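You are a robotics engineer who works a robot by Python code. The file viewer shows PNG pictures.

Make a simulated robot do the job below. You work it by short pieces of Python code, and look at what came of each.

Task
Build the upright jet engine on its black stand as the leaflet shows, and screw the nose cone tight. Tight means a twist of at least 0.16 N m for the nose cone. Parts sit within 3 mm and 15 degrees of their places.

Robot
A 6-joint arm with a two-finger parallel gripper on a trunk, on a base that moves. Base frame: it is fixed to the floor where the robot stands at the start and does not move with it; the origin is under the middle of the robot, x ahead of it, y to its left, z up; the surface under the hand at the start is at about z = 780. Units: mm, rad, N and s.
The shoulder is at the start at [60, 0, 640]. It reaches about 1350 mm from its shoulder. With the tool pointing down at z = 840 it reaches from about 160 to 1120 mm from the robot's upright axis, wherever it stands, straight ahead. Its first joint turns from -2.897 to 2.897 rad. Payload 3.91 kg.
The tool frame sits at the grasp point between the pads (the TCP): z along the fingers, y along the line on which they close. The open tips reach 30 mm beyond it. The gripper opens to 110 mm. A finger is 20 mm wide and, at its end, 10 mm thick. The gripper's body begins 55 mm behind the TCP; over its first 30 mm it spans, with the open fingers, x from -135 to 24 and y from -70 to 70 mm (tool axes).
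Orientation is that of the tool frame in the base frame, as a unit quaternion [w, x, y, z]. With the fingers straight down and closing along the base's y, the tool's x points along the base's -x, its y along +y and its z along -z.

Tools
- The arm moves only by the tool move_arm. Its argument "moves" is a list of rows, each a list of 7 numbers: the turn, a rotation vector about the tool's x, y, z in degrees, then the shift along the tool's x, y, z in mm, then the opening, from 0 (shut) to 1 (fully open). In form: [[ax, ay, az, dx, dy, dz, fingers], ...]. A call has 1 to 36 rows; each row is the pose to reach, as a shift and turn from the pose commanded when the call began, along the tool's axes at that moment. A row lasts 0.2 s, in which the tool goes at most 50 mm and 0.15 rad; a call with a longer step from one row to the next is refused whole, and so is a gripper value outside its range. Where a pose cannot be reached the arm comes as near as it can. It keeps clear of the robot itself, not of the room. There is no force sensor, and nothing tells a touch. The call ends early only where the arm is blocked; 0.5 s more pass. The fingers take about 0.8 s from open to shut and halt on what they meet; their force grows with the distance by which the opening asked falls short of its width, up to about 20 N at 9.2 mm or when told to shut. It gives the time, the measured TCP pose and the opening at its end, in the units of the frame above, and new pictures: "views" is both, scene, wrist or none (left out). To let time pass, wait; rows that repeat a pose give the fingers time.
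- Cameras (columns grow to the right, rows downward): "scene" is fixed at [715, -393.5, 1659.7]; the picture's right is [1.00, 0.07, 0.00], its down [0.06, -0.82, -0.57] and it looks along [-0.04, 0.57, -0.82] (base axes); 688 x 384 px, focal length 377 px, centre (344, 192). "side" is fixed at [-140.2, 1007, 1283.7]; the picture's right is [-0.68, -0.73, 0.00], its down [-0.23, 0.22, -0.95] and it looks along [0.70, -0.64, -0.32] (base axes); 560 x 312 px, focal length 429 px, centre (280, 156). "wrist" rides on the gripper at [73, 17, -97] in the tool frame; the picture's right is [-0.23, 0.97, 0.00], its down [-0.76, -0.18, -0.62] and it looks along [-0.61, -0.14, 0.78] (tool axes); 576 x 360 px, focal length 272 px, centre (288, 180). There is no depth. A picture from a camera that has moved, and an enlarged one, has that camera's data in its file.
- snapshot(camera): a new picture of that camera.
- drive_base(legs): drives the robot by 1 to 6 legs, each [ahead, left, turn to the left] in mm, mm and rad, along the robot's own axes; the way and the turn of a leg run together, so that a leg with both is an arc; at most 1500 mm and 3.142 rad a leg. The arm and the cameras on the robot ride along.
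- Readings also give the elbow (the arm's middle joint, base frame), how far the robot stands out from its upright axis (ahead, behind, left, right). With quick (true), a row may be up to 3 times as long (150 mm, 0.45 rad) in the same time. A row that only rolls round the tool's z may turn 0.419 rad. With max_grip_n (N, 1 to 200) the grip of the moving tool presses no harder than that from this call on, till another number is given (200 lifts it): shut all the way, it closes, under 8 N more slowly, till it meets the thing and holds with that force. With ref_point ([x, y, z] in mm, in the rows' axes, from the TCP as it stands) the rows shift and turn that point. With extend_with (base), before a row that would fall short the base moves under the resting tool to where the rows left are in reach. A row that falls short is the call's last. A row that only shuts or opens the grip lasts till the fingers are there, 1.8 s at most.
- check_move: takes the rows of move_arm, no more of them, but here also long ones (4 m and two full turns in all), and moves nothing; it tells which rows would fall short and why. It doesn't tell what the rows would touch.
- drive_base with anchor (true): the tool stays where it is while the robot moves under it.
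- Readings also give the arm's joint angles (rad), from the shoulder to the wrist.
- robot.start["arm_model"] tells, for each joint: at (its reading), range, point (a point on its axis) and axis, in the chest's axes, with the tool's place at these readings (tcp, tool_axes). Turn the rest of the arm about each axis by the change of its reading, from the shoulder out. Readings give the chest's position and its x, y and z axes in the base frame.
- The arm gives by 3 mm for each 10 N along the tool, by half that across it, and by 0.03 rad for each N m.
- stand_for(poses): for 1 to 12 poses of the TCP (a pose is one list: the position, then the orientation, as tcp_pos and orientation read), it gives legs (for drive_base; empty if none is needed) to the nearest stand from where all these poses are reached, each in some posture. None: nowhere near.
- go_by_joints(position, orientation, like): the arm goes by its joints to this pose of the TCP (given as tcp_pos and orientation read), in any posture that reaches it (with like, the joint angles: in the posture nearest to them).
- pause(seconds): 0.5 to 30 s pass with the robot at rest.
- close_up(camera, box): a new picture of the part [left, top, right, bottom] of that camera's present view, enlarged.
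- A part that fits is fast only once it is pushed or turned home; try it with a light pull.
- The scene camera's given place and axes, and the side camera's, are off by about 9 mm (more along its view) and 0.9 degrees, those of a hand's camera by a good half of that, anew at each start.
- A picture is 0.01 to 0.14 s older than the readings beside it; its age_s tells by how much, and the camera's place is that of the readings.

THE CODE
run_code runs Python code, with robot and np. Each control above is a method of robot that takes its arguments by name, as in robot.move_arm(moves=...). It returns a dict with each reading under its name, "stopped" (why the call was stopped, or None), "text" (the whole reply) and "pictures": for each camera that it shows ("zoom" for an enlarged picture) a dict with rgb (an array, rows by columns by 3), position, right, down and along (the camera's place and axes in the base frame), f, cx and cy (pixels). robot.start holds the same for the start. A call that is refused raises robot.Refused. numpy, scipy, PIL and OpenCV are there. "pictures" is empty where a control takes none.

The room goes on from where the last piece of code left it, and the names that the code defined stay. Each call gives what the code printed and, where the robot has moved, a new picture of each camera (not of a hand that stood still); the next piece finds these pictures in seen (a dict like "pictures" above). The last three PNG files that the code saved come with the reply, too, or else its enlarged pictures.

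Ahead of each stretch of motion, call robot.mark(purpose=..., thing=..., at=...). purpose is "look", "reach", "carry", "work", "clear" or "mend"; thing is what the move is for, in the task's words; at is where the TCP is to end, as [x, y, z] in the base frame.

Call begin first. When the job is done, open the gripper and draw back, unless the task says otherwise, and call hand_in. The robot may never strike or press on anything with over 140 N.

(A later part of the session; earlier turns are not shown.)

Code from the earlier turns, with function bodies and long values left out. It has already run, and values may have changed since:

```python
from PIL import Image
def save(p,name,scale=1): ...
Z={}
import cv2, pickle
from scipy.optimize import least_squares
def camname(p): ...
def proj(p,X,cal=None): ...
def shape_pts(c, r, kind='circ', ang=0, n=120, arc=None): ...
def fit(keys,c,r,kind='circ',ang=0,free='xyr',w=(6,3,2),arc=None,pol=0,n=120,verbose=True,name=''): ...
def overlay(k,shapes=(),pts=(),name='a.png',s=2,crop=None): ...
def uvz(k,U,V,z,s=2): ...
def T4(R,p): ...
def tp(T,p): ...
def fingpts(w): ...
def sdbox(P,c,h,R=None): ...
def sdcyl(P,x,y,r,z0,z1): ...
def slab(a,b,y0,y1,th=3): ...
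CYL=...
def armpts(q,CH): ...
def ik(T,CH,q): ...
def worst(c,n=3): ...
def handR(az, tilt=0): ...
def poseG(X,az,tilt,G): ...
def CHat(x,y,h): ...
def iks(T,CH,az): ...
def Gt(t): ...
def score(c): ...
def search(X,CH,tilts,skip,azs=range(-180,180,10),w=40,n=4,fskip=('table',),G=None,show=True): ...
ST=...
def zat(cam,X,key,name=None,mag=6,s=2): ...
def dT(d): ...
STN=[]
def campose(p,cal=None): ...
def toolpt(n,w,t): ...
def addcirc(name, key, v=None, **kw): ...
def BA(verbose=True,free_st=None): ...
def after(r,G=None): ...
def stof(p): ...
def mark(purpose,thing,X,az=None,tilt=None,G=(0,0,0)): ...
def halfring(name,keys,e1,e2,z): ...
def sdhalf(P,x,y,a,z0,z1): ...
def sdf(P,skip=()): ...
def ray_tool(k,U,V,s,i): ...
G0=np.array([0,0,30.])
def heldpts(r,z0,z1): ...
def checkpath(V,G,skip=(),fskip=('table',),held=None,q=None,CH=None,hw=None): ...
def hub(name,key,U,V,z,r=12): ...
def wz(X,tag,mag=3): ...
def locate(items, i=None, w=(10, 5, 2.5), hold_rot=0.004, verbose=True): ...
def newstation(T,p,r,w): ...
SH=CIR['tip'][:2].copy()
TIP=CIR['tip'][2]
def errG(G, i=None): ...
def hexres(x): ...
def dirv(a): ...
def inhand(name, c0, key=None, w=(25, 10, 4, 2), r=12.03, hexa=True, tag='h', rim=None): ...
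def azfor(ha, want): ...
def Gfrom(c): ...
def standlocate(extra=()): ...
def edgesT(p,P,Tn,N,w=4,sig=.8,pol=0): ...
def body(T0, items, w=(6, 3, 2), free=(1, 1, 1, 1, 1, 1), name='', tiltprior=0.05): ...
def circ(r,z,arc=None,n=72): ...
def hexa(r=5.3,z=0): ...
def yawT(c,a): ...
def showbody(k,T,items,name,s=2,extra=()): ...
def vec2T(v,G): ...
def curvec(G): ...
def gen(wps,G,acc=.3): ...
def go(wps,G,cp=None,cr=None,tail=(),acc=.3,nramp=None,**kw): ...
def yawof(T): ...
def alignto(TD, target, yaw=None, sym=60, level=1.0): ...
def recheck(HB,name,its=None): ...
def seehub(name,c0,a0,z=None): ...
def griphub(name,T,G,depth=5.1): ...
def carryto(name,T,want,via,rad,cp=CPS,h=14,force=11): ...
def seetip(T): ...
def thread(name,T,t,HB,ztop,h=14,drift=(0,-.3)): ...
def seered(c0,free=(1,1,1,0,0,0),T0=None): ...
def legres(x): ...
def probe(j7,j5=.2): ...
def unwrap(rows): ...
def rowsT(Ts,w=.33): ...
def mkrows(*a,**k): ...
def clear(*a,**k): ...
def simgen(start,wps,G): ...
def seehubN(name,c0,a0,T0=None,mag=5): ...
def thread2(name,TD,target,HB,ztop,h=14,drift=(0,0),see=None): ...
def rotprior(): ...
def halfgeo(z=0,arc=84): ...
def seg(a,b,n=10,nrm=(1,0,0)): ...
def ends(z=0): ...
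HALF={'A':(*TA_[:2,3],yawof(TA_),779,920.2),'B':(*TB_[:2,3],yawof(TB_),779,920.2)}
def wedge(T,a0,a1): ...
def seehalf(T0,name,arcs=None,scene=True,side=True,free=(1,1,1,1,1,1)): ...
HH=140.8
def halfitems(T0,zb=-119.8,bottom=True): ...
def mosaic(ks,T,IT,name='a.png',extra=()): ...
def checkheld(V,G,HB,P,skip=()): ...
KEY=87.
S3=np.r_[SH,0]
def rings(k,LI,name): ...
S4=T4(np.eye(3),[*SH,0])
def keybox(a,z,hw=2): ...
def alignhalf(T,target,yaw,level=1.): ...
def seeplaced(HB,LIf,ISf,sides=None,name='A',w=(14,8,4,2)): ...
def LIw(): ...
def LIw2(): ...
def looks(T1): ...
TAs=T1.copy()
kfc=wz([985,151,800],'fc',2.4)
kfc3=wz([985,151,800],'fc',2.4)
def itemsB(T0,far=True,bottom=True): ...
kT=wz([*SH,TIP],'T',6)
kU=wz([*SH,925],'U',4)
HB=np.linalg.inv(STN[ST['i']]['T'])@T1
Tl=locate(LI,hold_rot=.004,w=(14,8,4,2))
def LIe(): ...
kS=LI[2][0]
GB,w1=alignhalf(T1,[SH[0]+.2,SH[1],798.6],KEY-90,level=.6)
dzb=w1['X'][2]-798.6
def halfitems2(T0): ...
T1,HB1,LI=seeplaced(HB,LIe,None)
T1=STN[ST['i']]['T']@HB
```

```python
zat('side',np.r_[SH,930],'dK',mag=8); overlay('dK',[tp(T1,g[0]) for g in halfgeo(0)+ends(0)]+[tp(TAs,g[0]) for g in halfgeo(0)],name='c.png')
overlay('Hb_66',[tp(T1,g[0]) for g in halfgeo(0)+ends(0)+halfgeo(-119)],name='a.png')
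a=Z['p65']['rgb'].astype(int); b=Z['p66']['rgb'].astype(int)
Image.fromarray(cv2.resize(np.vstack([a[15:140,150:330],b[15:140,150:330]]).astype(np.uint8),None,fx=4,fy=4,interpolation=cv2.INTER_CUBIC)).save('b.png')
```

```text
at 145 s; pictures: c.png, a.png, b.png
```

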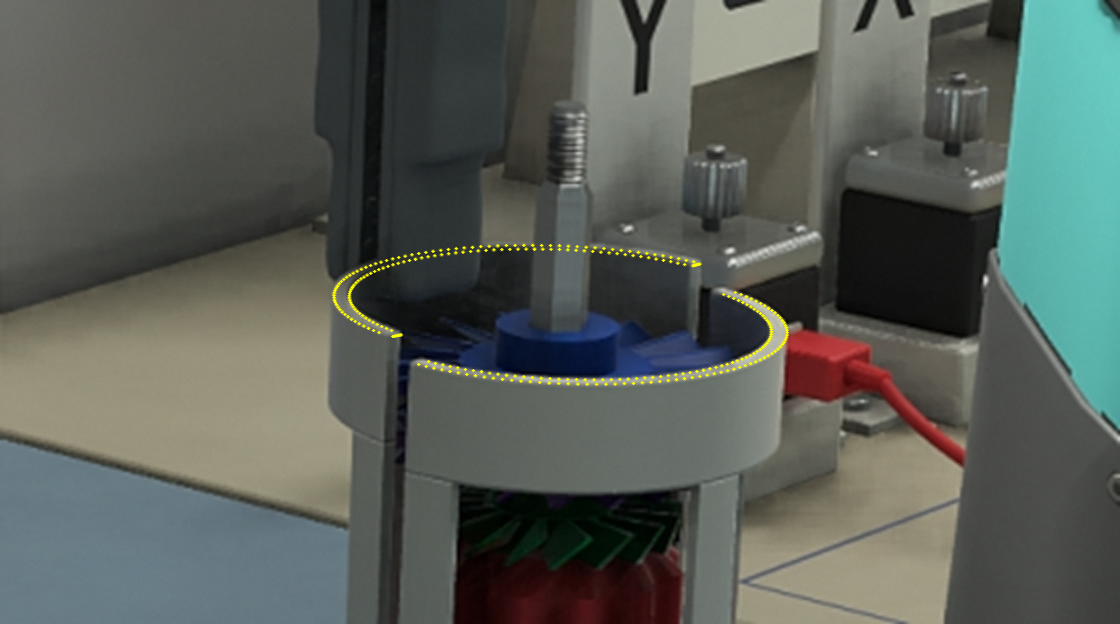

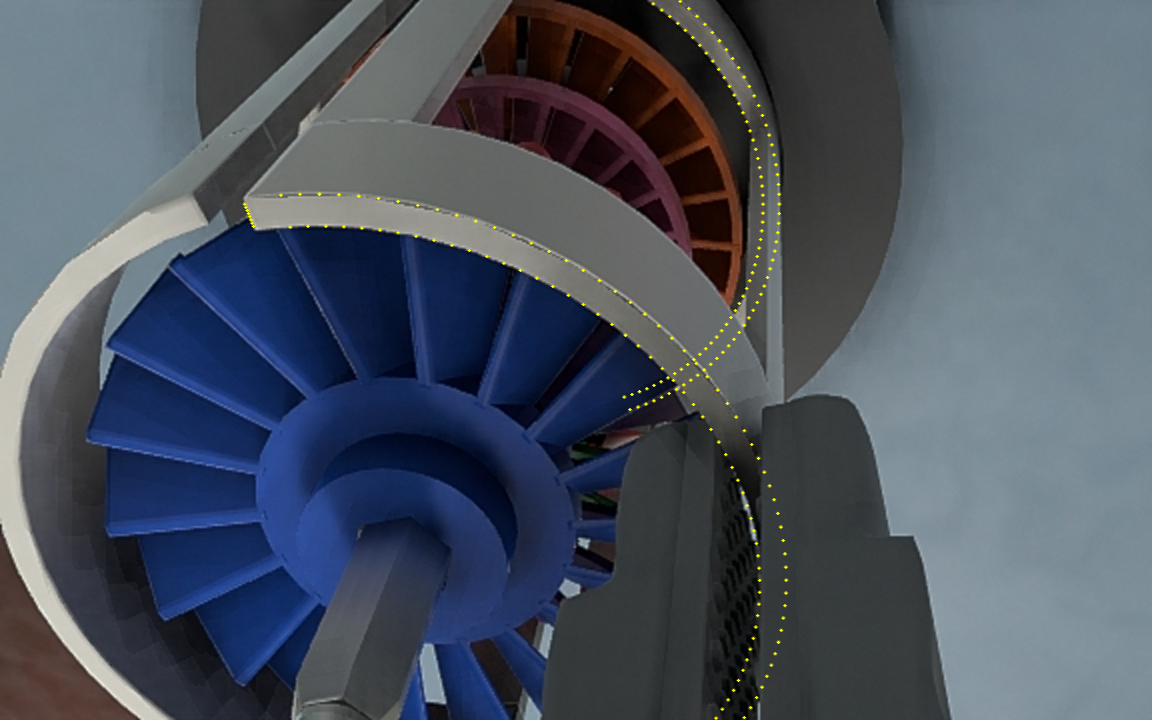

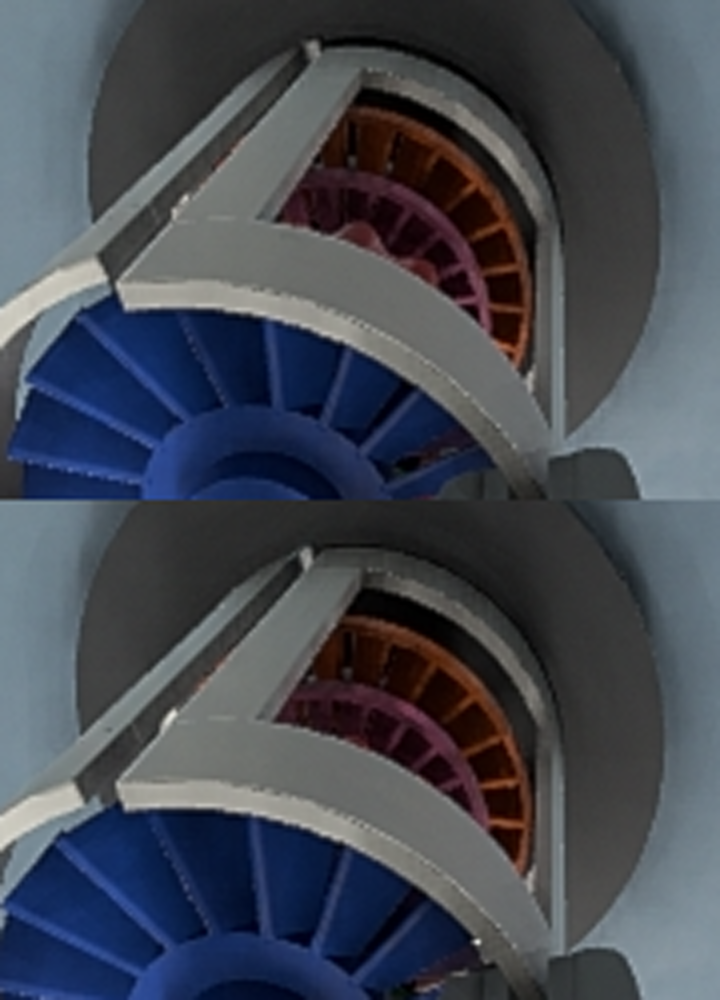

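```python
X=tp(ST['des'],GB)
go([dict(X=X+[.15,.05,-5.2],az=ST['az']+.15,v=.05)],GB)
T1,HB1,LI=seeplaced(HB,LIe,None); T1=STN[ST['i']]['T']@HB; print('old grip: top',T1[:3,3]-S3,'bottom',tp(T1,[0,0,-HH])-S3)
zat('side',np.r_[SH,930],'dK',mag=8); overlay('dK',[tp(T1,g[0]) for g in halfgeo(0)+ends(0)]+[tp(TAs,g[0]) for g in halfgeo(0)],name='c.png')
# fan case measurement
kf=['sFC',kfc,kfc3]
```

```text
station 67 t 145.6 stopped None tcp [742.1, -0.0, 953.3] grip 3.2 q [ 0.62 -0.28  0.    2.05  0.    1.37  1.  ]
   cam - des [0.72 1.77 2.22] [ 0.15 -0.06  0.01]   rd - des [-0.2   2.33  3.2 ] [0.12 0.04 0.03]
in hand at [700.67   0.24 927.95] axis (deg) [0.38 0.2 ] yaw -3.48 [('Hb_67', 38, 40), ('Hb_67', 8, 8), ('Hc_67', 24, 24), ('Hc_67', 8, 24), ('Hc_67', 15, 15), ('Hb_67', 10, 10)]
moved in grip: bottom [0.19 0.3  2.15] top [0.54 0.64 2.15]
located 67 true-des [-0.29  0.73  2.18] [ 0.1  -0.06  0.02] true-cmd [ 2.31 -0.97  0.58]
  inliers [('T_67', 67), ('U_67', 54), ('S_67', 62), ('S_67', 72)]
top [  0.52   1.4  930.08] bottom [ -0.27   0.85 789.28] axis [0.32 0.23] -3.483848328282147
old grip: top [ -0.02   0.76 927.94] bottom [ -0.45   0.54 787.14]
at 146 s; pictures: scene, wrist, side, c.png
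```

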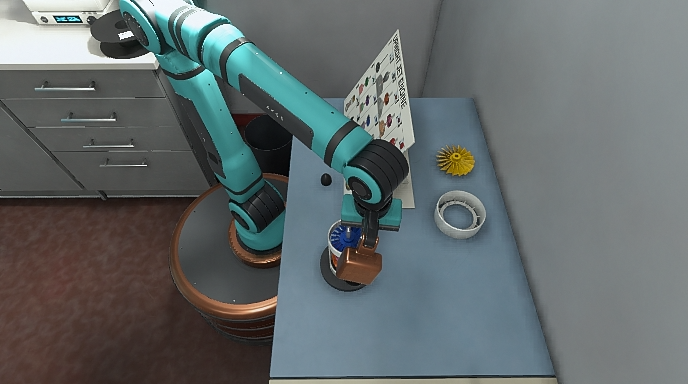

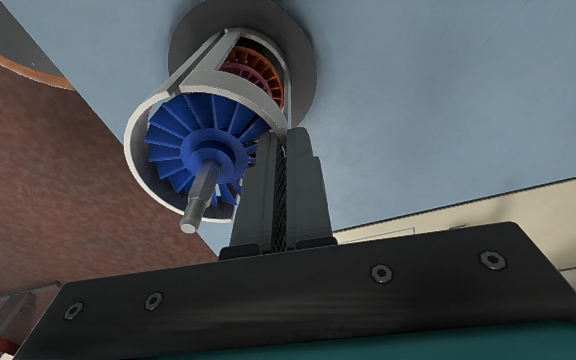

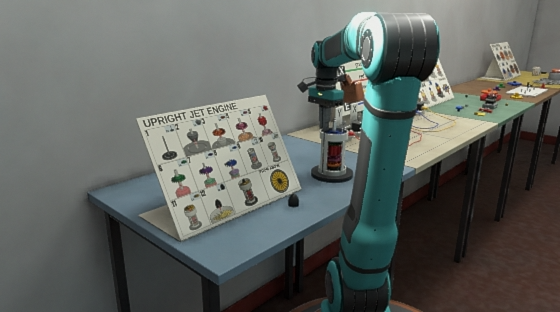

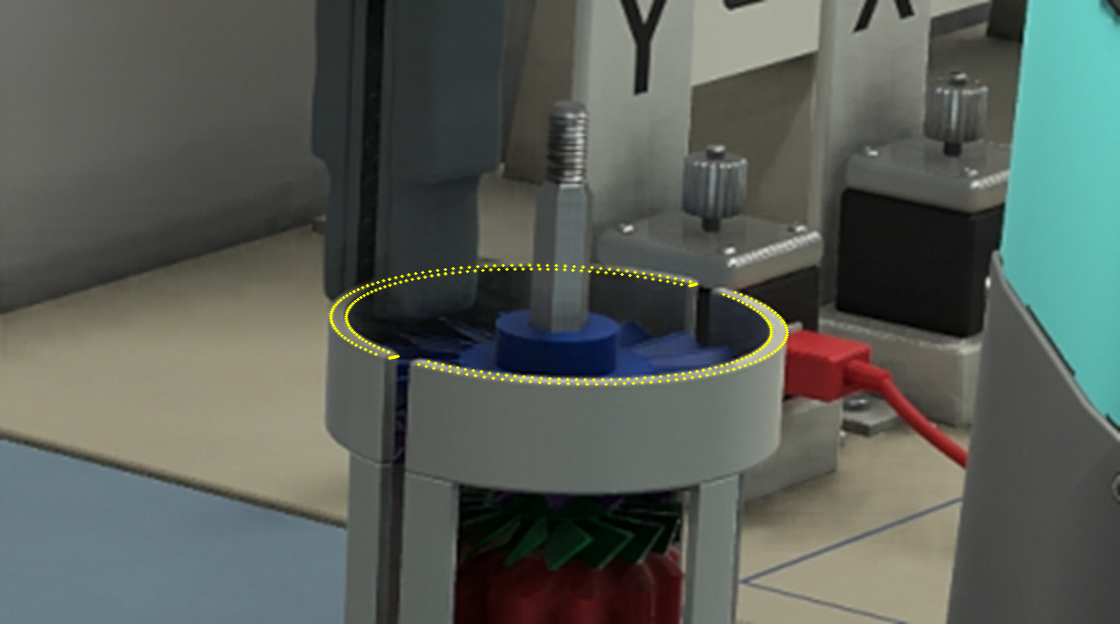

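```python
print([k for k in Z if 'fc' in k.lower()])
ks=['sFC',kfc,kfc3]
c0=uvz('sFC',720,345,828); print(c0)
fo=fit(['sFC'],c0,59,free='xyr',w=(14,8,4,2),arc=(-30,150),name='outer far')
fo=fit(ks,fo['c'],fo['r'],free='xyzr',w=(8,4,2),arc=(-10,200),name='outer')
overlay('sFC',[fo],name='a.png'); overlay(kfc,[fo],name='b.png'); overlay('fc33',[fo],name='c.png')
```

```text
['fc33', 'fc_61', 'fc2_61', 'fc_63', 'sFC']
[980.67 146.39 828.  ]
outer far circ {'x': 980.08, 'y': 148.54, 'z': 828.0, 'r': 61.18, 'a': 0.0} inl 119 / 120 med 0.11
outer circ {'x': 982.19, 'y': 152.55, 'z': 821.54, 'r': 61.69, 'a': 0.0} inl 194 / 228 med 0.31
at 146 s; pictures: a.png, b.png, c.png
```

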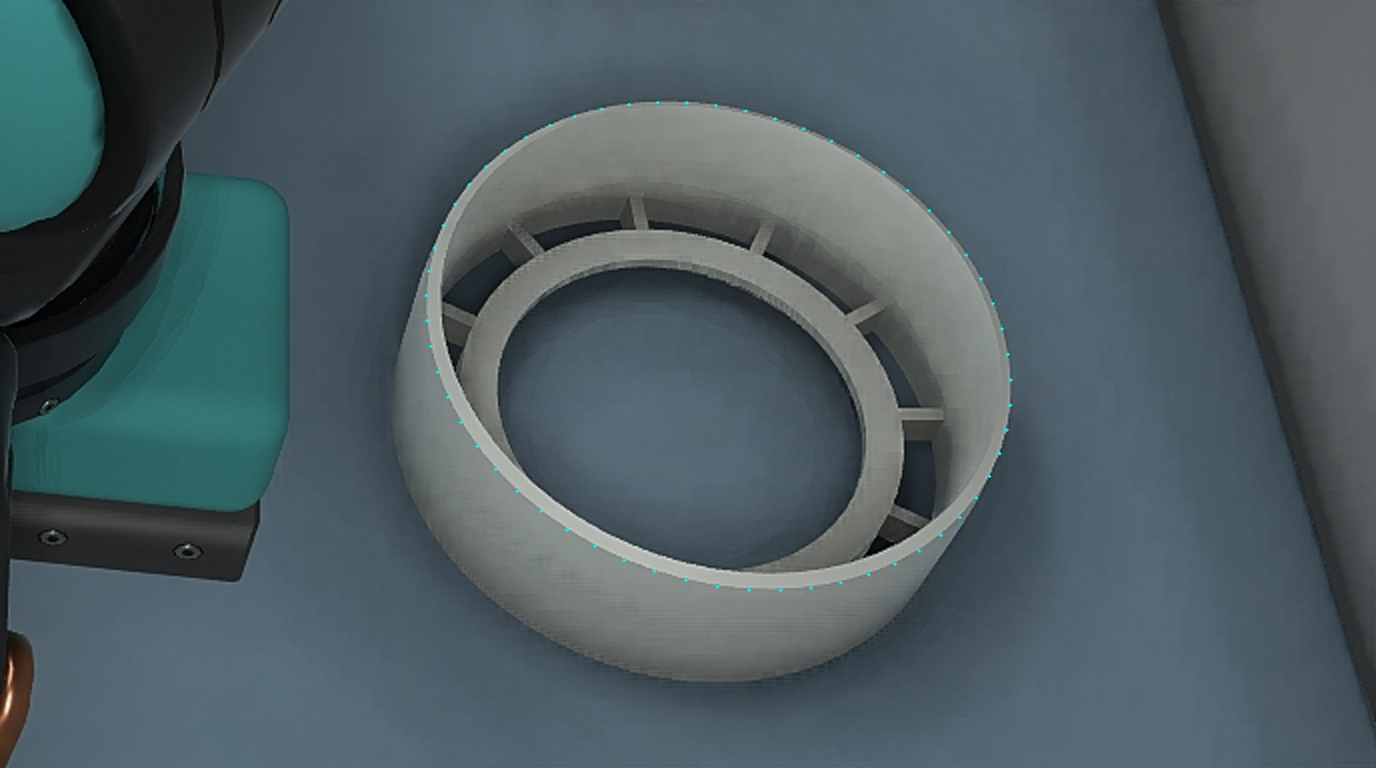

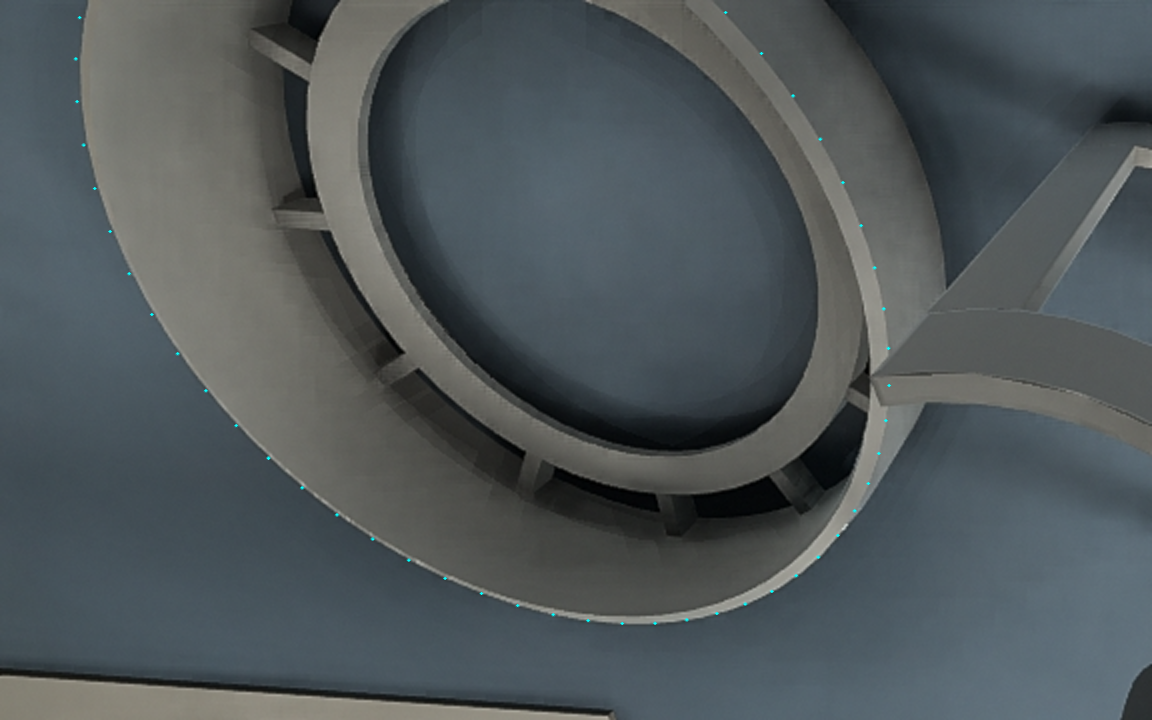

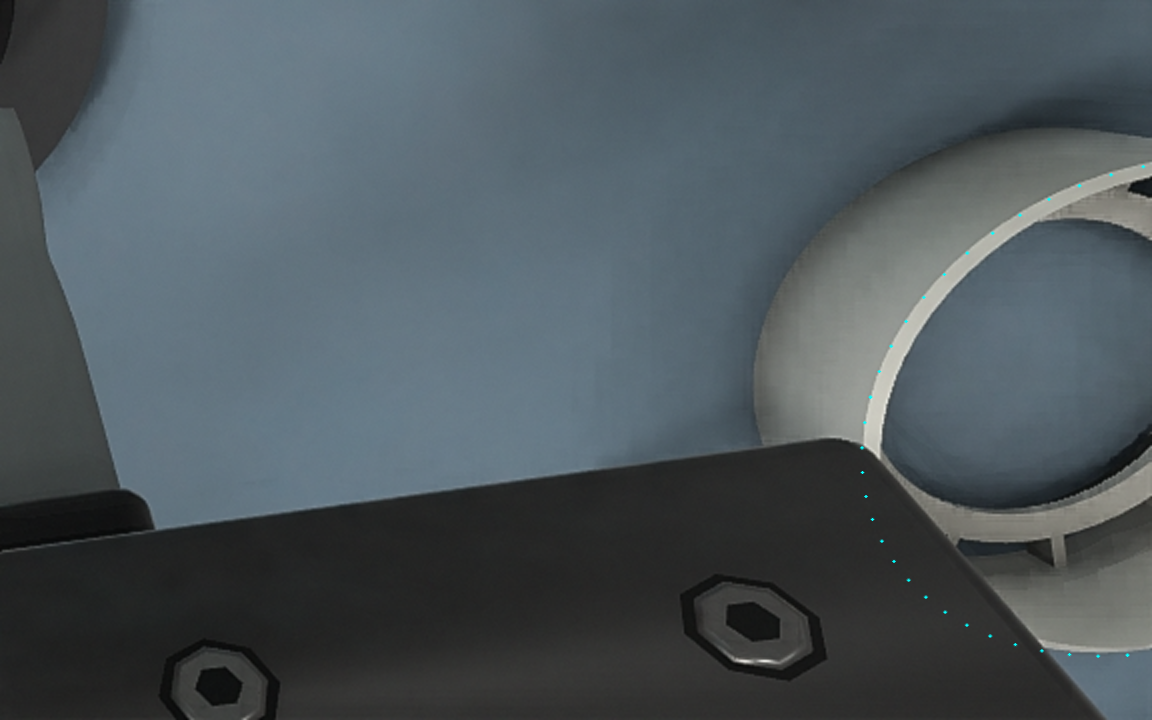

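```python
def pts_fit(obs,x0,free,name=''):
    # obs: list of (key, [(U,V)...]) picked on 2x pictures; circle x,y,z,r
    x0=np.array(x0,float); fr=np.array(free,bool)
    def res(y):
        x=x0.copy(); x[fr]=y; o=[]
        for k,L in obs:
            C=proj(Z[k],shape_pts(x[:3],x[3],'circ',0,1440)[0])
            for U,V in L:
                u=np.array([U+.5,V+.5])/2; d=np.linalg.norm(C-u,axis=1); i=d.argmin(); t=C[(i+1)%1440]-C[i-1]; t/=np.linalg.norm(t); o.append((u-C[i])@[t[1],-t[0]])
        return np.array(o)
    s=least_squares(res,x0[fr],diff_step=None,x_scale=1,loss='soft_l1'); x=x0.copy(); x[fr]=s.x; print(name,x.round(2),'rms',np.sqrt(np.mean(res(s.x)**2)).round(2)); return x
xo=pts_fit([('sFC',[(660,229),(560,244),(470,330),(800,276),(880,365),(904,450),(890,525)]),(kfc,[(308,110),(330,230),(420,370),(530,452),(680,494),(790,463),(850,385)]),('fc33',[(1000,541),(1090,527),(950,535)])],[982,152,790,47],[1,1,1,1],'ring out')
fr_o=fit(['sFC',kfc,'fc33'],xo[:3],xo[3],free='xyzr',w=(4,2),name='ring out')
xi=pts_fit([('sFC',[(660,260),(560,283),(498,390),(800,313),(865,440),(850,515),(780,564)]),(kfc,[(358,140),(385,275),(480,385),(670,455),(790,405),(818,290),(760,130),(620,7)]),('fc33',[(1000,513),(1070,218)])],[*fr_o['c'],39],[1,1,1,1],'ring in')
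fr_i=fit(['sFC',kfc,'fc33'],xi[:3],xi[3],free='xyzr',w=(3,2),name='ring in')
c=fr_o['c']
xr1=pts_fit([('sFC',[(441,290),(470,402),(560,503),(660,557),(770,573),(880,556),(960,495)]),(kfc,[(686,5),(790,145),(850,275),(868,400),(820,535),(740,597),(640,615)]),('fc33',[(882,440),(920,320),(1030,222),(1120,182)])],[c[0],c[1],823,59],[1,1,1,1],'rim in')
xr2=pts_fit([('sFC',[(427,300),(460,415),(550,515),(660,572),(770,588),(890,567)]),(kfc,[(715,3),(810,135),(870,265),(887,360)]),('fc33',[(863,430),(900,320),(1020,210),(1120,168)])],[c[0],c[1],821,61.5],[0,0,1,1],'rim out')
xb=pts_fit([('sFC',[(393,410),(420,520),(520,620),(620,667),(720,681),(830,660),(900,610)]),(kfc,[(835,5),(910,140),(945,280)]),('fc33',[(754,380),(800,265),(920,160),(1050,128)])],[c[0],c[1],779.3,59],[0,0,1,1],'bottom out')
xb2=pts_fit([('sFC',[(600,220),(480,262),(935,480),(900,372)]),(kfc,[(284,100),(290,20),(295,175),(740,518),(600,498)])],[c[0],c[1],779.3,56],[0,0,0,1],'bottom in')
xb3=pts_fit([('sFC',[(660,267),(560,290),(800,320)]),(kfc,[(368,140),(395,272),(490,382)])],[c[0],c[1],786,fr_i['r']],[0,0,1,0],'lip lower')
```

```text
ring out [982.15 152.73 789.24  48.58] rms 1.13
ring out circ {'x': 982.03, 'y': 152.76, 'z': 789.47, 'r': 48.47, 'a': 0.0} inl 109 / 201 med 0.6
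ring in [982.32 152.64 789.87  40.46] rms 1.56
ring in circ {'x': 981.87, 'y': 152.63, 'z': 789.91, 'r': 39.96, 'a': 0.0} inl 167 / 279 med 0.44
rim in [981.98 153.29 823.47  59.46] rms 1.51
rim out [982.03 152.76 820.49  61.15] rms 1.21
bottom out [982.03 152.76 780.7   61.53] rms 1.15
bottom in [982.03 152.76 779.3   57.99] rms 1.19
lip lower [982.03 152.76 788.22  39.96] rms 1.8
at 146 s; pictures: none, as the robot has not moved
```

```python
FC=np.array([982.1,152.7,779.3]); CYL['fc']=(982.1,152.7,61.3,779,823.5)
save(Z['sY'],'a.png',2); save(Z['sY2'],'b.png',2)
Y0=np.array([990,348,800.])
L=[]
for k,p in Z.items():
    if not isinstance(p,dict) or 'rgb' not in p: continue
    try:
        if camname(p)!='wrist': continue
        R,o=campose(p); c=(Y0-o)@R
        if c[2]<=0: continue
        u=proj(p,Y0); H,W=p['rgb'].shape[:2]
        if 5<u[0]<W-5 and 5<u[1]<H-5:
            px=p['rgb'][int(u[1]),int(u[0])].astype(int); L.append((k,round(p['f']/c[2],2),px))
    except Exception as e: pass
print([l for l in L if l[2][0]>l[2][2]+30])
```

```text
[('p42', np.float64(0.48), array([122,  93,   0])), ('p43', np.float64(0.49), array([120,  89,   0])), ('p44', np.float64(0.51), array([139, 104,   0])), ('p45', np.float64(0.51), array([131, 101,   0])), ('p49', np.float64(0.48), array([160, 124,   7])), ('p50', np.float64(0.5), array([130, 100,   4])), ('p51', np.float64(0.51), array([133, 102,   3])), ('p52', np.float64(0.51), array([141, 107,   0]))]
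at 146 s; pictures: a.png, b.png
```

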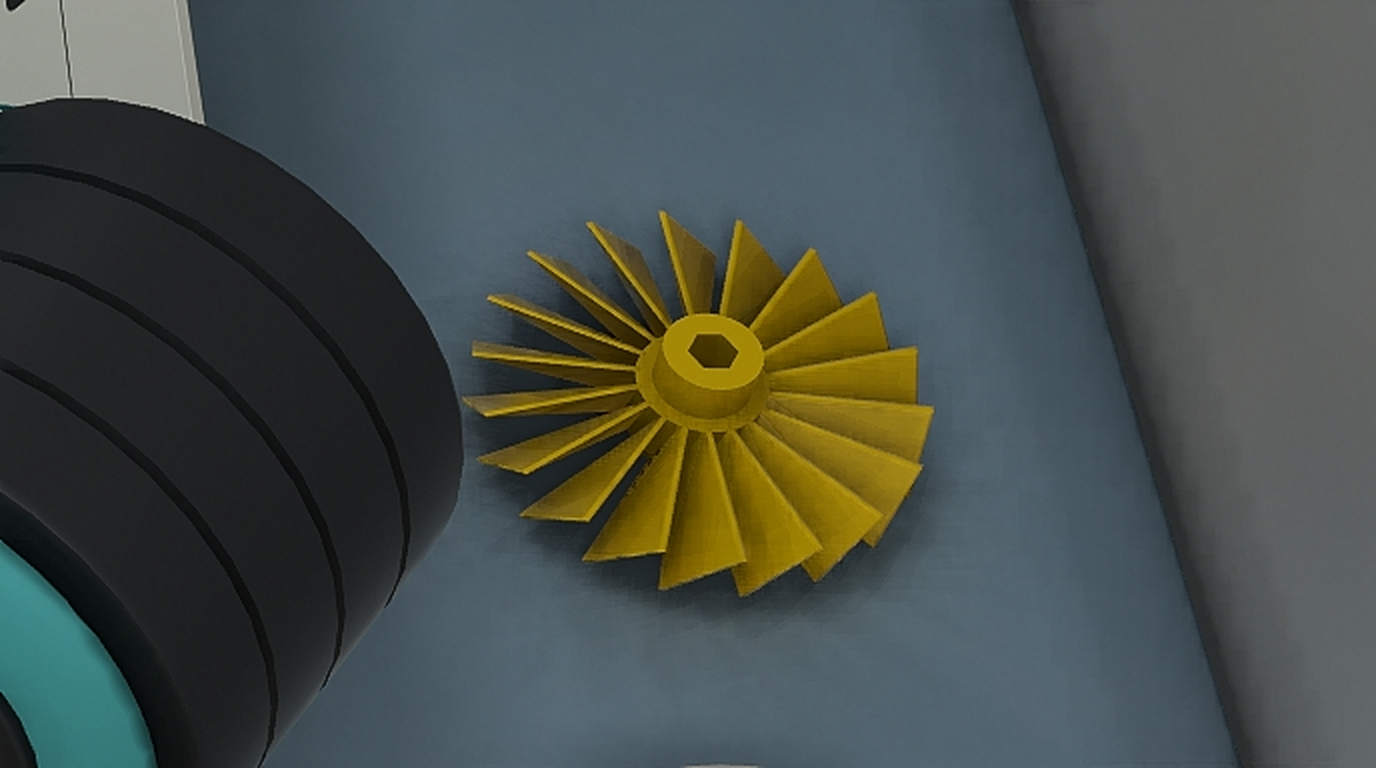

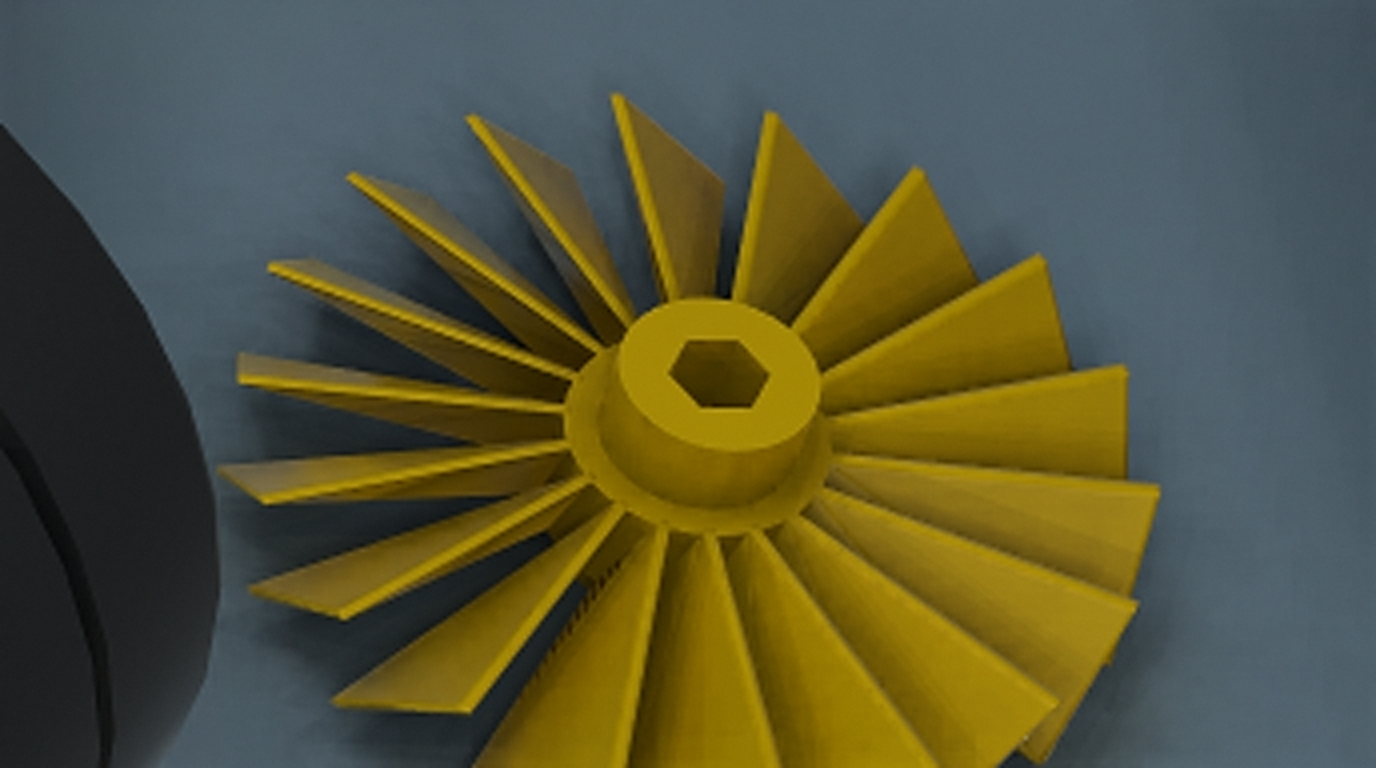

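```python
xb=pts_fit([('sY',[(464,400),(478,461),(521,516),(583,560),(660,590),(744,597),(817,582),(872,547),(716,255),(641,249)])],[990,348,779.8,55],[1,1,0,1],'blade bottom')
xt=pts_fit([('sY',[(662,211),(739,220),(812,249),(875,293),(917,347),(933,407),(922,468),(880,514),(821,550),(746,564),(664,552),(587,522),(526,473),(488,416),(473,356),(489,297),(529,253),(588,223)])],[xb[0],xb[1],795,55],[0,0,1,1],'blade top')
fh=fit(['sY'],uvz('sY',713,351,808),12,free='xyr',w=(4,2),name='hub@808')
for z in (806,807.3,809.3,811):
    c=uvz('sY',713,351,z); print(z,c)
ff=fit(['sY'],[xb[0],xb[1],795],16,free='zr',w=(6,4,2),arc=(150,370),name='flange')
fh=fit(['sY'],[xb[0],xb[1],808],12,free='zr',w=(6,4,2),name='hub')
Ty=body(yawT(fh['c'],32.9),[('sY',hexa(),1),('sY',circ(12.03,0),1)],w=(4,2),free=(1,1,0,0,0,1),name='yellow')
```

```text
blade bottom [994.23 349.8  779.8   55.45] rms 0.47
blade top [994.23 349.8  793.64  55.46] rms 0.73
hub@808 circ {'x': 992.93, 'y': 347.33, 'z': 808.0, 'r': 12.09, 'a': 0.0} inl 120 / 120 med 0.02
806 [993.64 349.06 806.  ]
807.3 [993.21 347.93 807.3 ]
809.3 [992.55 346.18 809.3 ]
811 [991.99 344.69 811.  ]
flange circ {'x': 994.23, 'y': 349.8, 'z': 794.39, 'r': 16.57, 'a': 0.0} inl 82 / 113 med 0.32
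hub circ {'x': 994.23, 'y': 349.8, 'z': 805.01, 'r': 12.11, 'a': 0.0} inl 99 / 120 med 0.46
yellow at [993.92 349.97 805.01] axis (deg) [0. 0.] yaw 33.17 [('sY', 72, 72), ('sY', 72, 72)]
at 146 s; pictures: none, as the robot has not moved
```

```python
YH=np.array([993.2,348.0,807.3]); CYL['yellow']=(993.2,348,55.6,779,796.5); CYL['yhub']=(993.2,348,12,779,807.3)
HALF['B']=(SH[0],SH[1],-3.,787,928.3)
print('fan'); R=search(YH-[0,0,8],ST['CH'],(-30,-21,-10,0,10,20),('yellow','yhub','fc'),azs=[33.2+60*i for i in range(-3,3)],n=14)
print('case')
for az in (-150,-120,-93,-60,-30,0,25):
    for s in (1,-1):
        X=FC+59.3*dirv(az+90*s+180)+[0,0,18]; T=poseG(X,az,0,G0); q,ok=iks(T,ST['CH'],az)
        c=clear(T,q,ST['CH'],24,skip=('fc',),fskip=('table',)); print(az,s,ok,worst(c,4),q.round(2))
```

```text
fan
   (19, -86.8, 0, [('arm-leaflet', 19), ('arm-table', 36), ('hand-wall', 55), ('arm-wall', 63)], array([-0.17,  0.08,  0.  ,  1.94, -0.  ,  1.13,  1.69]))
   (19, 93.2, 0, [('arm-leaflet', 19), ('arm-table', 36), ('hand-wall', 55), ('arm-wall', 63)], array([-0.17,  0.08,  0.  ,  1.94, -0.  ,  1.13, -1.45]))
   (19, 153.2, 0, [('arm-leaflet', 19), ('hand-leaflet', 30), ('hand-wall', 30), ('arm-table', 36)], array([-0.17,  0.08,  0.  ,  1.94, -0.  ,  1.13, -2.5 ]))
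   (18, -86.8, -10, [('arm-leaflet', 18), ('arm-table', 34), ('hand-wall', 55), ('arm-wall', 60)], array([-0.23,  0.09,  0.  ,  1.93, -0.19,  1.16,  1.82]))
   (18, 93.2, 10, [('arm-leaflet', 18), ('arm-table', 34), ('hand-wall', 55), ('arm-wall', 60)], array([-0.23,  0.09,  0.  ,  1.93, -0.19,  1.16, -1.32]))
   (17, -86.8, 10, [('arm-leaflet', 17), ('arm-table', 36), ('hand-wall', 56), ('arm-wall', 65)], array([-0.11,  0.08,  0.  ,  1.94,  0.19,  1.12,  1.54]))
   (17, 93.2, -10, [('arm-leaflet', 17), ('arm-table', 36), ('hand-wall', 56), ('arm-wall', 65)], array([-0.11,  0.08,  0.  ,  1.94,  0.19,  1.12, -1.6 ]))
   (15, 153.2, -10, [('hand-wall', 15), ('arm-leaflet', 28), ('arm-table', 29), ('arm-wall', 34)], array([-0.14,  0.13,  0.  ,  1.88,  0.1 ,  1.28, -2.57]))
   (13, 93.2, 20, [('arm-leaflet', 13), ('arm-table', 32), ('hand-table', 51), ('hand-wall', 55)], array([-0.29,  0.11,  0.  ,  1.93, -0.36,  1.22, -1.19]))
   (12, -86.8, -21, [('arm-leaflet', 12), ('arm-table', 32), ('hand-wall', 55), ('arm-wall', 57)], array([-0.3 ,  0.11,  0.  ,  1.93, -0.38,  1.22,  1.96]))
   (11, -86.8, 20, [('arm-leaflet', 11), ('arm-table', 35), ('hand-table', 51), ('hand-wall', 56)], array([-0.05,  0.08,  0.  ,  1.96,  0.39,  1.14,  1.39]))
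   (10, -146.8, 0, [('hand-wall', 10), ('arm-leaflet', 19), ('hand-leaflet', 29), ('arm-table', 36)], array([-0.17,  0.08,  0.  ,  1.94, -0.  ,  1.13,  2.73]))
   (10, 93.2, -21, [('arm-leaflet', 10), ('arm-table', 35), ('hand-wall', 56), ('arm-wall', 63)], array([-0.04,  0.08,  0.  ,  1.96,  0.4 ,  1.14, -1.76]))
   (5, -146.8, 10, [('arm-leaflet', 5), ('hand-leaflet', 16), ('hand-wall', 28), ('arm-table', 40)], array([-0.15,  0.03,  0.  ,  2.  ,  0.09,  0.96,  2.66]))
case
-150 1 True [('arm-leaflet', -3), ('hand-leaflet', -3), ('arm-table', 41), ('self', 53)] [ 0.07  0.    0.    2.03 -0.    1.11  2.55]
-150 -1 True [('hand-wall', 10), ('arm-leaflet', 28), ('arm-table', 31), ('self', 53)] [ 0.23  0.12  0.    1.89 -0.    1.13  2.39]
-120 1 True [('arm-leaflet', -13), ('hand-leaflet', 34), ('arm-table', 43), ('fing-leaflet', 45)] [ 0.12 -0.03  0.    2.06 -0.    1.11  1.98]
-120 -1 True [('hand-wall', 6), ('arm-table', 26), ('arm-leaflet', 29), ('arm-wall', 38)] [ 0.19  0.15  0.    1.85 -0.    1.14  1.91]
-93 1 True [('arm-leaflet', -17), ('hand-leaflet', 30), ('fing-leaflet', 40), ('arm-table', 43)] [ 0.17 -0.04  0.    2.07 -0.    1.11  1.46]
-93 -1 True [('hand-wall', 21), ('arm-table', 25), ('arm-wall', 29), ('arm-leaflet', 30)] [ 0.15  0.15  0.    1.85 -0.    1.14  1.48]
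-60 1 True [('arm-leaflet', -3), ('arm-table', 42), ('hand-leaflet', 65), ('fing-leaflet', 69)] [ 0.22 -0.01  0.    2.04 -0.    1.11  0.82]
-60 -1 True [('hand-wall', -16), ('arm-table', 27), ('arm-leaflet', 28), ('arm-wall', 35)] [ 0.1   0.14  0.    1.87 -0.    1.14  0.95]
-30 1 True [('arm-leaflet', 14), ('hand-wall', 34), ('arm-table', 40), ('hand-leaflet', 49)] [ 0.25  0.03  0.    2.   -0.    1.12  0.27]
-30 -1 True [('hand-wall', -33), ('arm-leaflet', 21), ('arm-table', 33), ('arm-wall', 55)] [ 0.07  0.1   0.    1.92 -0.    1.13  0.46]
0 1 True [('hand-wall', 5), ('arm-leaflet', 24), ('arm-table', 37), ('hand-leaflet', 76)] [ 0.25  0.08  0.    1.94 -0.    1.12 -0.25]
0 -1 True [('hand-wall', -4), ('arm-leaflet', 9), ('arm-table', 39), ('fing-yellow', 56)] [ 0.06  0.05  0.    1.97 -0.    1.12 -0.05]
25 1 True [('hand-wall', -25), ('arm-leaflet', 28), ('arm-table', 32), ('arm-wall', 65)] [ 0.23  0.12  0.    1.9  -0.    1.13 -0.67]
25 -1 True [('arm-leaflet', -1), ('hand-wall', 16), ('hand-leaflet', 36), ('arm-table', 41)] [ 0.07  0.01  0.    2.02 -0.    1.11 -0.5 ]
at 146 s; pictures: none, as the robot has not moved
```

```python
for az in (-105,-100,-96,-93,-90,-86):
    X=FC+59.3*dirv(az+90)+[0,0,20]; T=poseG(X,az,0,G0); q,ok=iks(T,ST['CH'],az)
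    c=clear(T,q,ST['CH'],24,skip=('fc',),fskip=('table',)); print(az,ok,worst(c,4),q.round(2))
azF=-94.; gF=FC+59.3*dirv(azF+90)+[0,0,44]
X=tp(ST['des'],G0)+[0,0,1.6]
WP=[dict(X=X+[0,0,34],b=14,v=.6),dict(X=[960,105,925],az=azF,w=24,rx=0,ry=0,b=70),dict(X=gF+[0,0,40],b=25),dict(X=gF+[0,0,6],v=.5)]
w_save=ST['w']; ST['w']=14
V=gen(WP,G0); checkpath(V[1:],G0); ST['w']=w_save
print(V[:,:6].round(1))
```

```text
-105 True [('hand-wall', 17), ('arm-table', 25), ('arm-leaflet', 31), ('arm-wall', 31)] [ 0.16  0.15  0.    1.85 -0.    1.14  1.67]
-100 True [('hand-wall', 21), ('arm-table', 25), ('arm-wall', 30), ('arm-leaflet', 31)] [ 0.16  0.15  0.    1.84 -0.    1.14  1.59]
-96 True [('hand-wall', 20), ('arm-table', 25), ('arm-wall', 29), ('arm-leaflet', 31)] [ 0.15  0.15  0.    1.84 -0.    1.14  1.53]
-93 True [('hand-wall', 21), ('arm-table', 25), ('arm-wall', 29), ('arm-leaflet', 31)] [ 0.15  0.15  0.    1.85 -0.    1.14  1.48]
-90 True [('hand-wall', 21), ('arm-table', 25), ('arm-wall', 28), ('arm-leaflet', 31)] [ 0.14  0.15  0.    1.85 -0.    1.14  1.43]
-86 True [('hand-wall', 23), ('arm-table', 25), ('arm-wall', 28), ('arm-leaflet', 31)] [ 0.13  0.15  0.    1.85 -0.    1.14  1.37]
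12 rows; least clearance [('fing-fc', 6, 11), ('fing-shaft', 20, 0), ('hand-wall', 21, 10), ('fing-B', 25, 0), ('arm-table', 27, 11), ('arm-wall', 29, 10)] end q [ 0.15  0.14  0.    1.81 -0.    1.2   1.49]
[[ 742.2   -2.3  931.6  -92.5    0.    14. ]
 [ 748.5    0.8  953.6  -92.5    0.    14.3]
 [ 782.7   17.7  950.   -92.7    0.    15.9]
 [ 820.8   36.4  944.6  -93.     0.    17.6]
 [ 858.9   55.2  939.2  -93.3    0.    19.4]
 [ 897.    74.   933.9  -93.6    0.    21.1]
 [ 934.7   92.7  926.1  -93.8    0.    22.7]
 [ 970.8  111.1  912.4  -93.9    0.    23.7]
 [1003.4  128.3  892.   -94.     0.    24. ]
 [1028.5  141.7  872.3  -94.     0.    24. ]
 [1039.9  147.8  851.1  -94.     0.    24. ]
 [1041.3  148.6  835.5  -94.     0.    24. ]
 [1041.3  148.6  829.3  -94.     0.    24. ]]
at 146 s; pictures: none, as the robot has not moved
```

```python
mark('clear','second casing half',X,G=G0)
go([dict(dX=[0,0,1.6],v=.05)],G0,tail=[14])
mark('reach','fan case',gF+[0,0,6],az=azF,G=G0)
go(WP,G0)
rotprior(); save(ST['p'],'w.png',2)
TF=T4(np.eye(3),FC)
FCG=[circ(40,10.2),circ(48.5,10.2),circ(59.5,44),circ(61.2,41),circ(61.2,0)]
k=wz(FC+[15,0,20],'fc',1.7); overlay(k,[tp(TF,g[0]) for g in FCG],name='a.png')
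zat('scene',[700,0,880],'sA',mag=6); 
TA4=body(TAs,[('sA',g,1) for g in halfgeo(0)+ends(0)],w=(4,2),free=(1,1,0,0,0,1),name='A top')
TB4=body(yawT([*SH,928.1],-3),[('sA',g,1) for g in halfgeo(0)+ends(0)],w=(6,4,2),free=(1,1,0,0,0,1),name='B top')
overlay('sA',[tp(T,g[0]) for g in halfgeo(0)+ends(0) for T in (TA4,TB4)],name='c.png'); print(SH)
```

```text
station 68 t 146.3 stopped None tcp [742.6, -0.3, 952.9] grip 14.1 q [ 0.62 -0.28  0.    2.06  0.    1.37  0.99]
   cam - des [0.92 1.34 1.25] [ 0.13 -0.34  0.02]   rd - des [0.3  2.03 1.2 ] [ 0.1  -0.44  0.03]
station 69 t 149.6 stopped None tcp [1042.1, 150.9, 861.7] grip 23.5 q [0.14 0.13 0.   1.81 0.   1.2  1.49]
   cam - des [0.45 2.85 1.96] [ 0.14 -0.16  0.23]   rd - des [0.84 2.34 2.4 ] [-0.01 -0.16  0.27]
A top at [699.37  -0.02 928.32] axis (deg) [-0.13  0.05] yaw 176.93 [('sA', 65, 72), ('sA', 72, 72), ('sA', 8, 8), ('sA', 8, 8)]
B top at [699.61   0.2  928.1 ] axis (deg) [0. 0.] yaw -3.09 [('sA', 65, 72), ('sA', 72, 72), ('sA', 8, 8), ('sA', 8, 8)]
[699.88  -0.44]
at 150 s; pictures: scene, wrist, side, w.png, a.png, c.png
```

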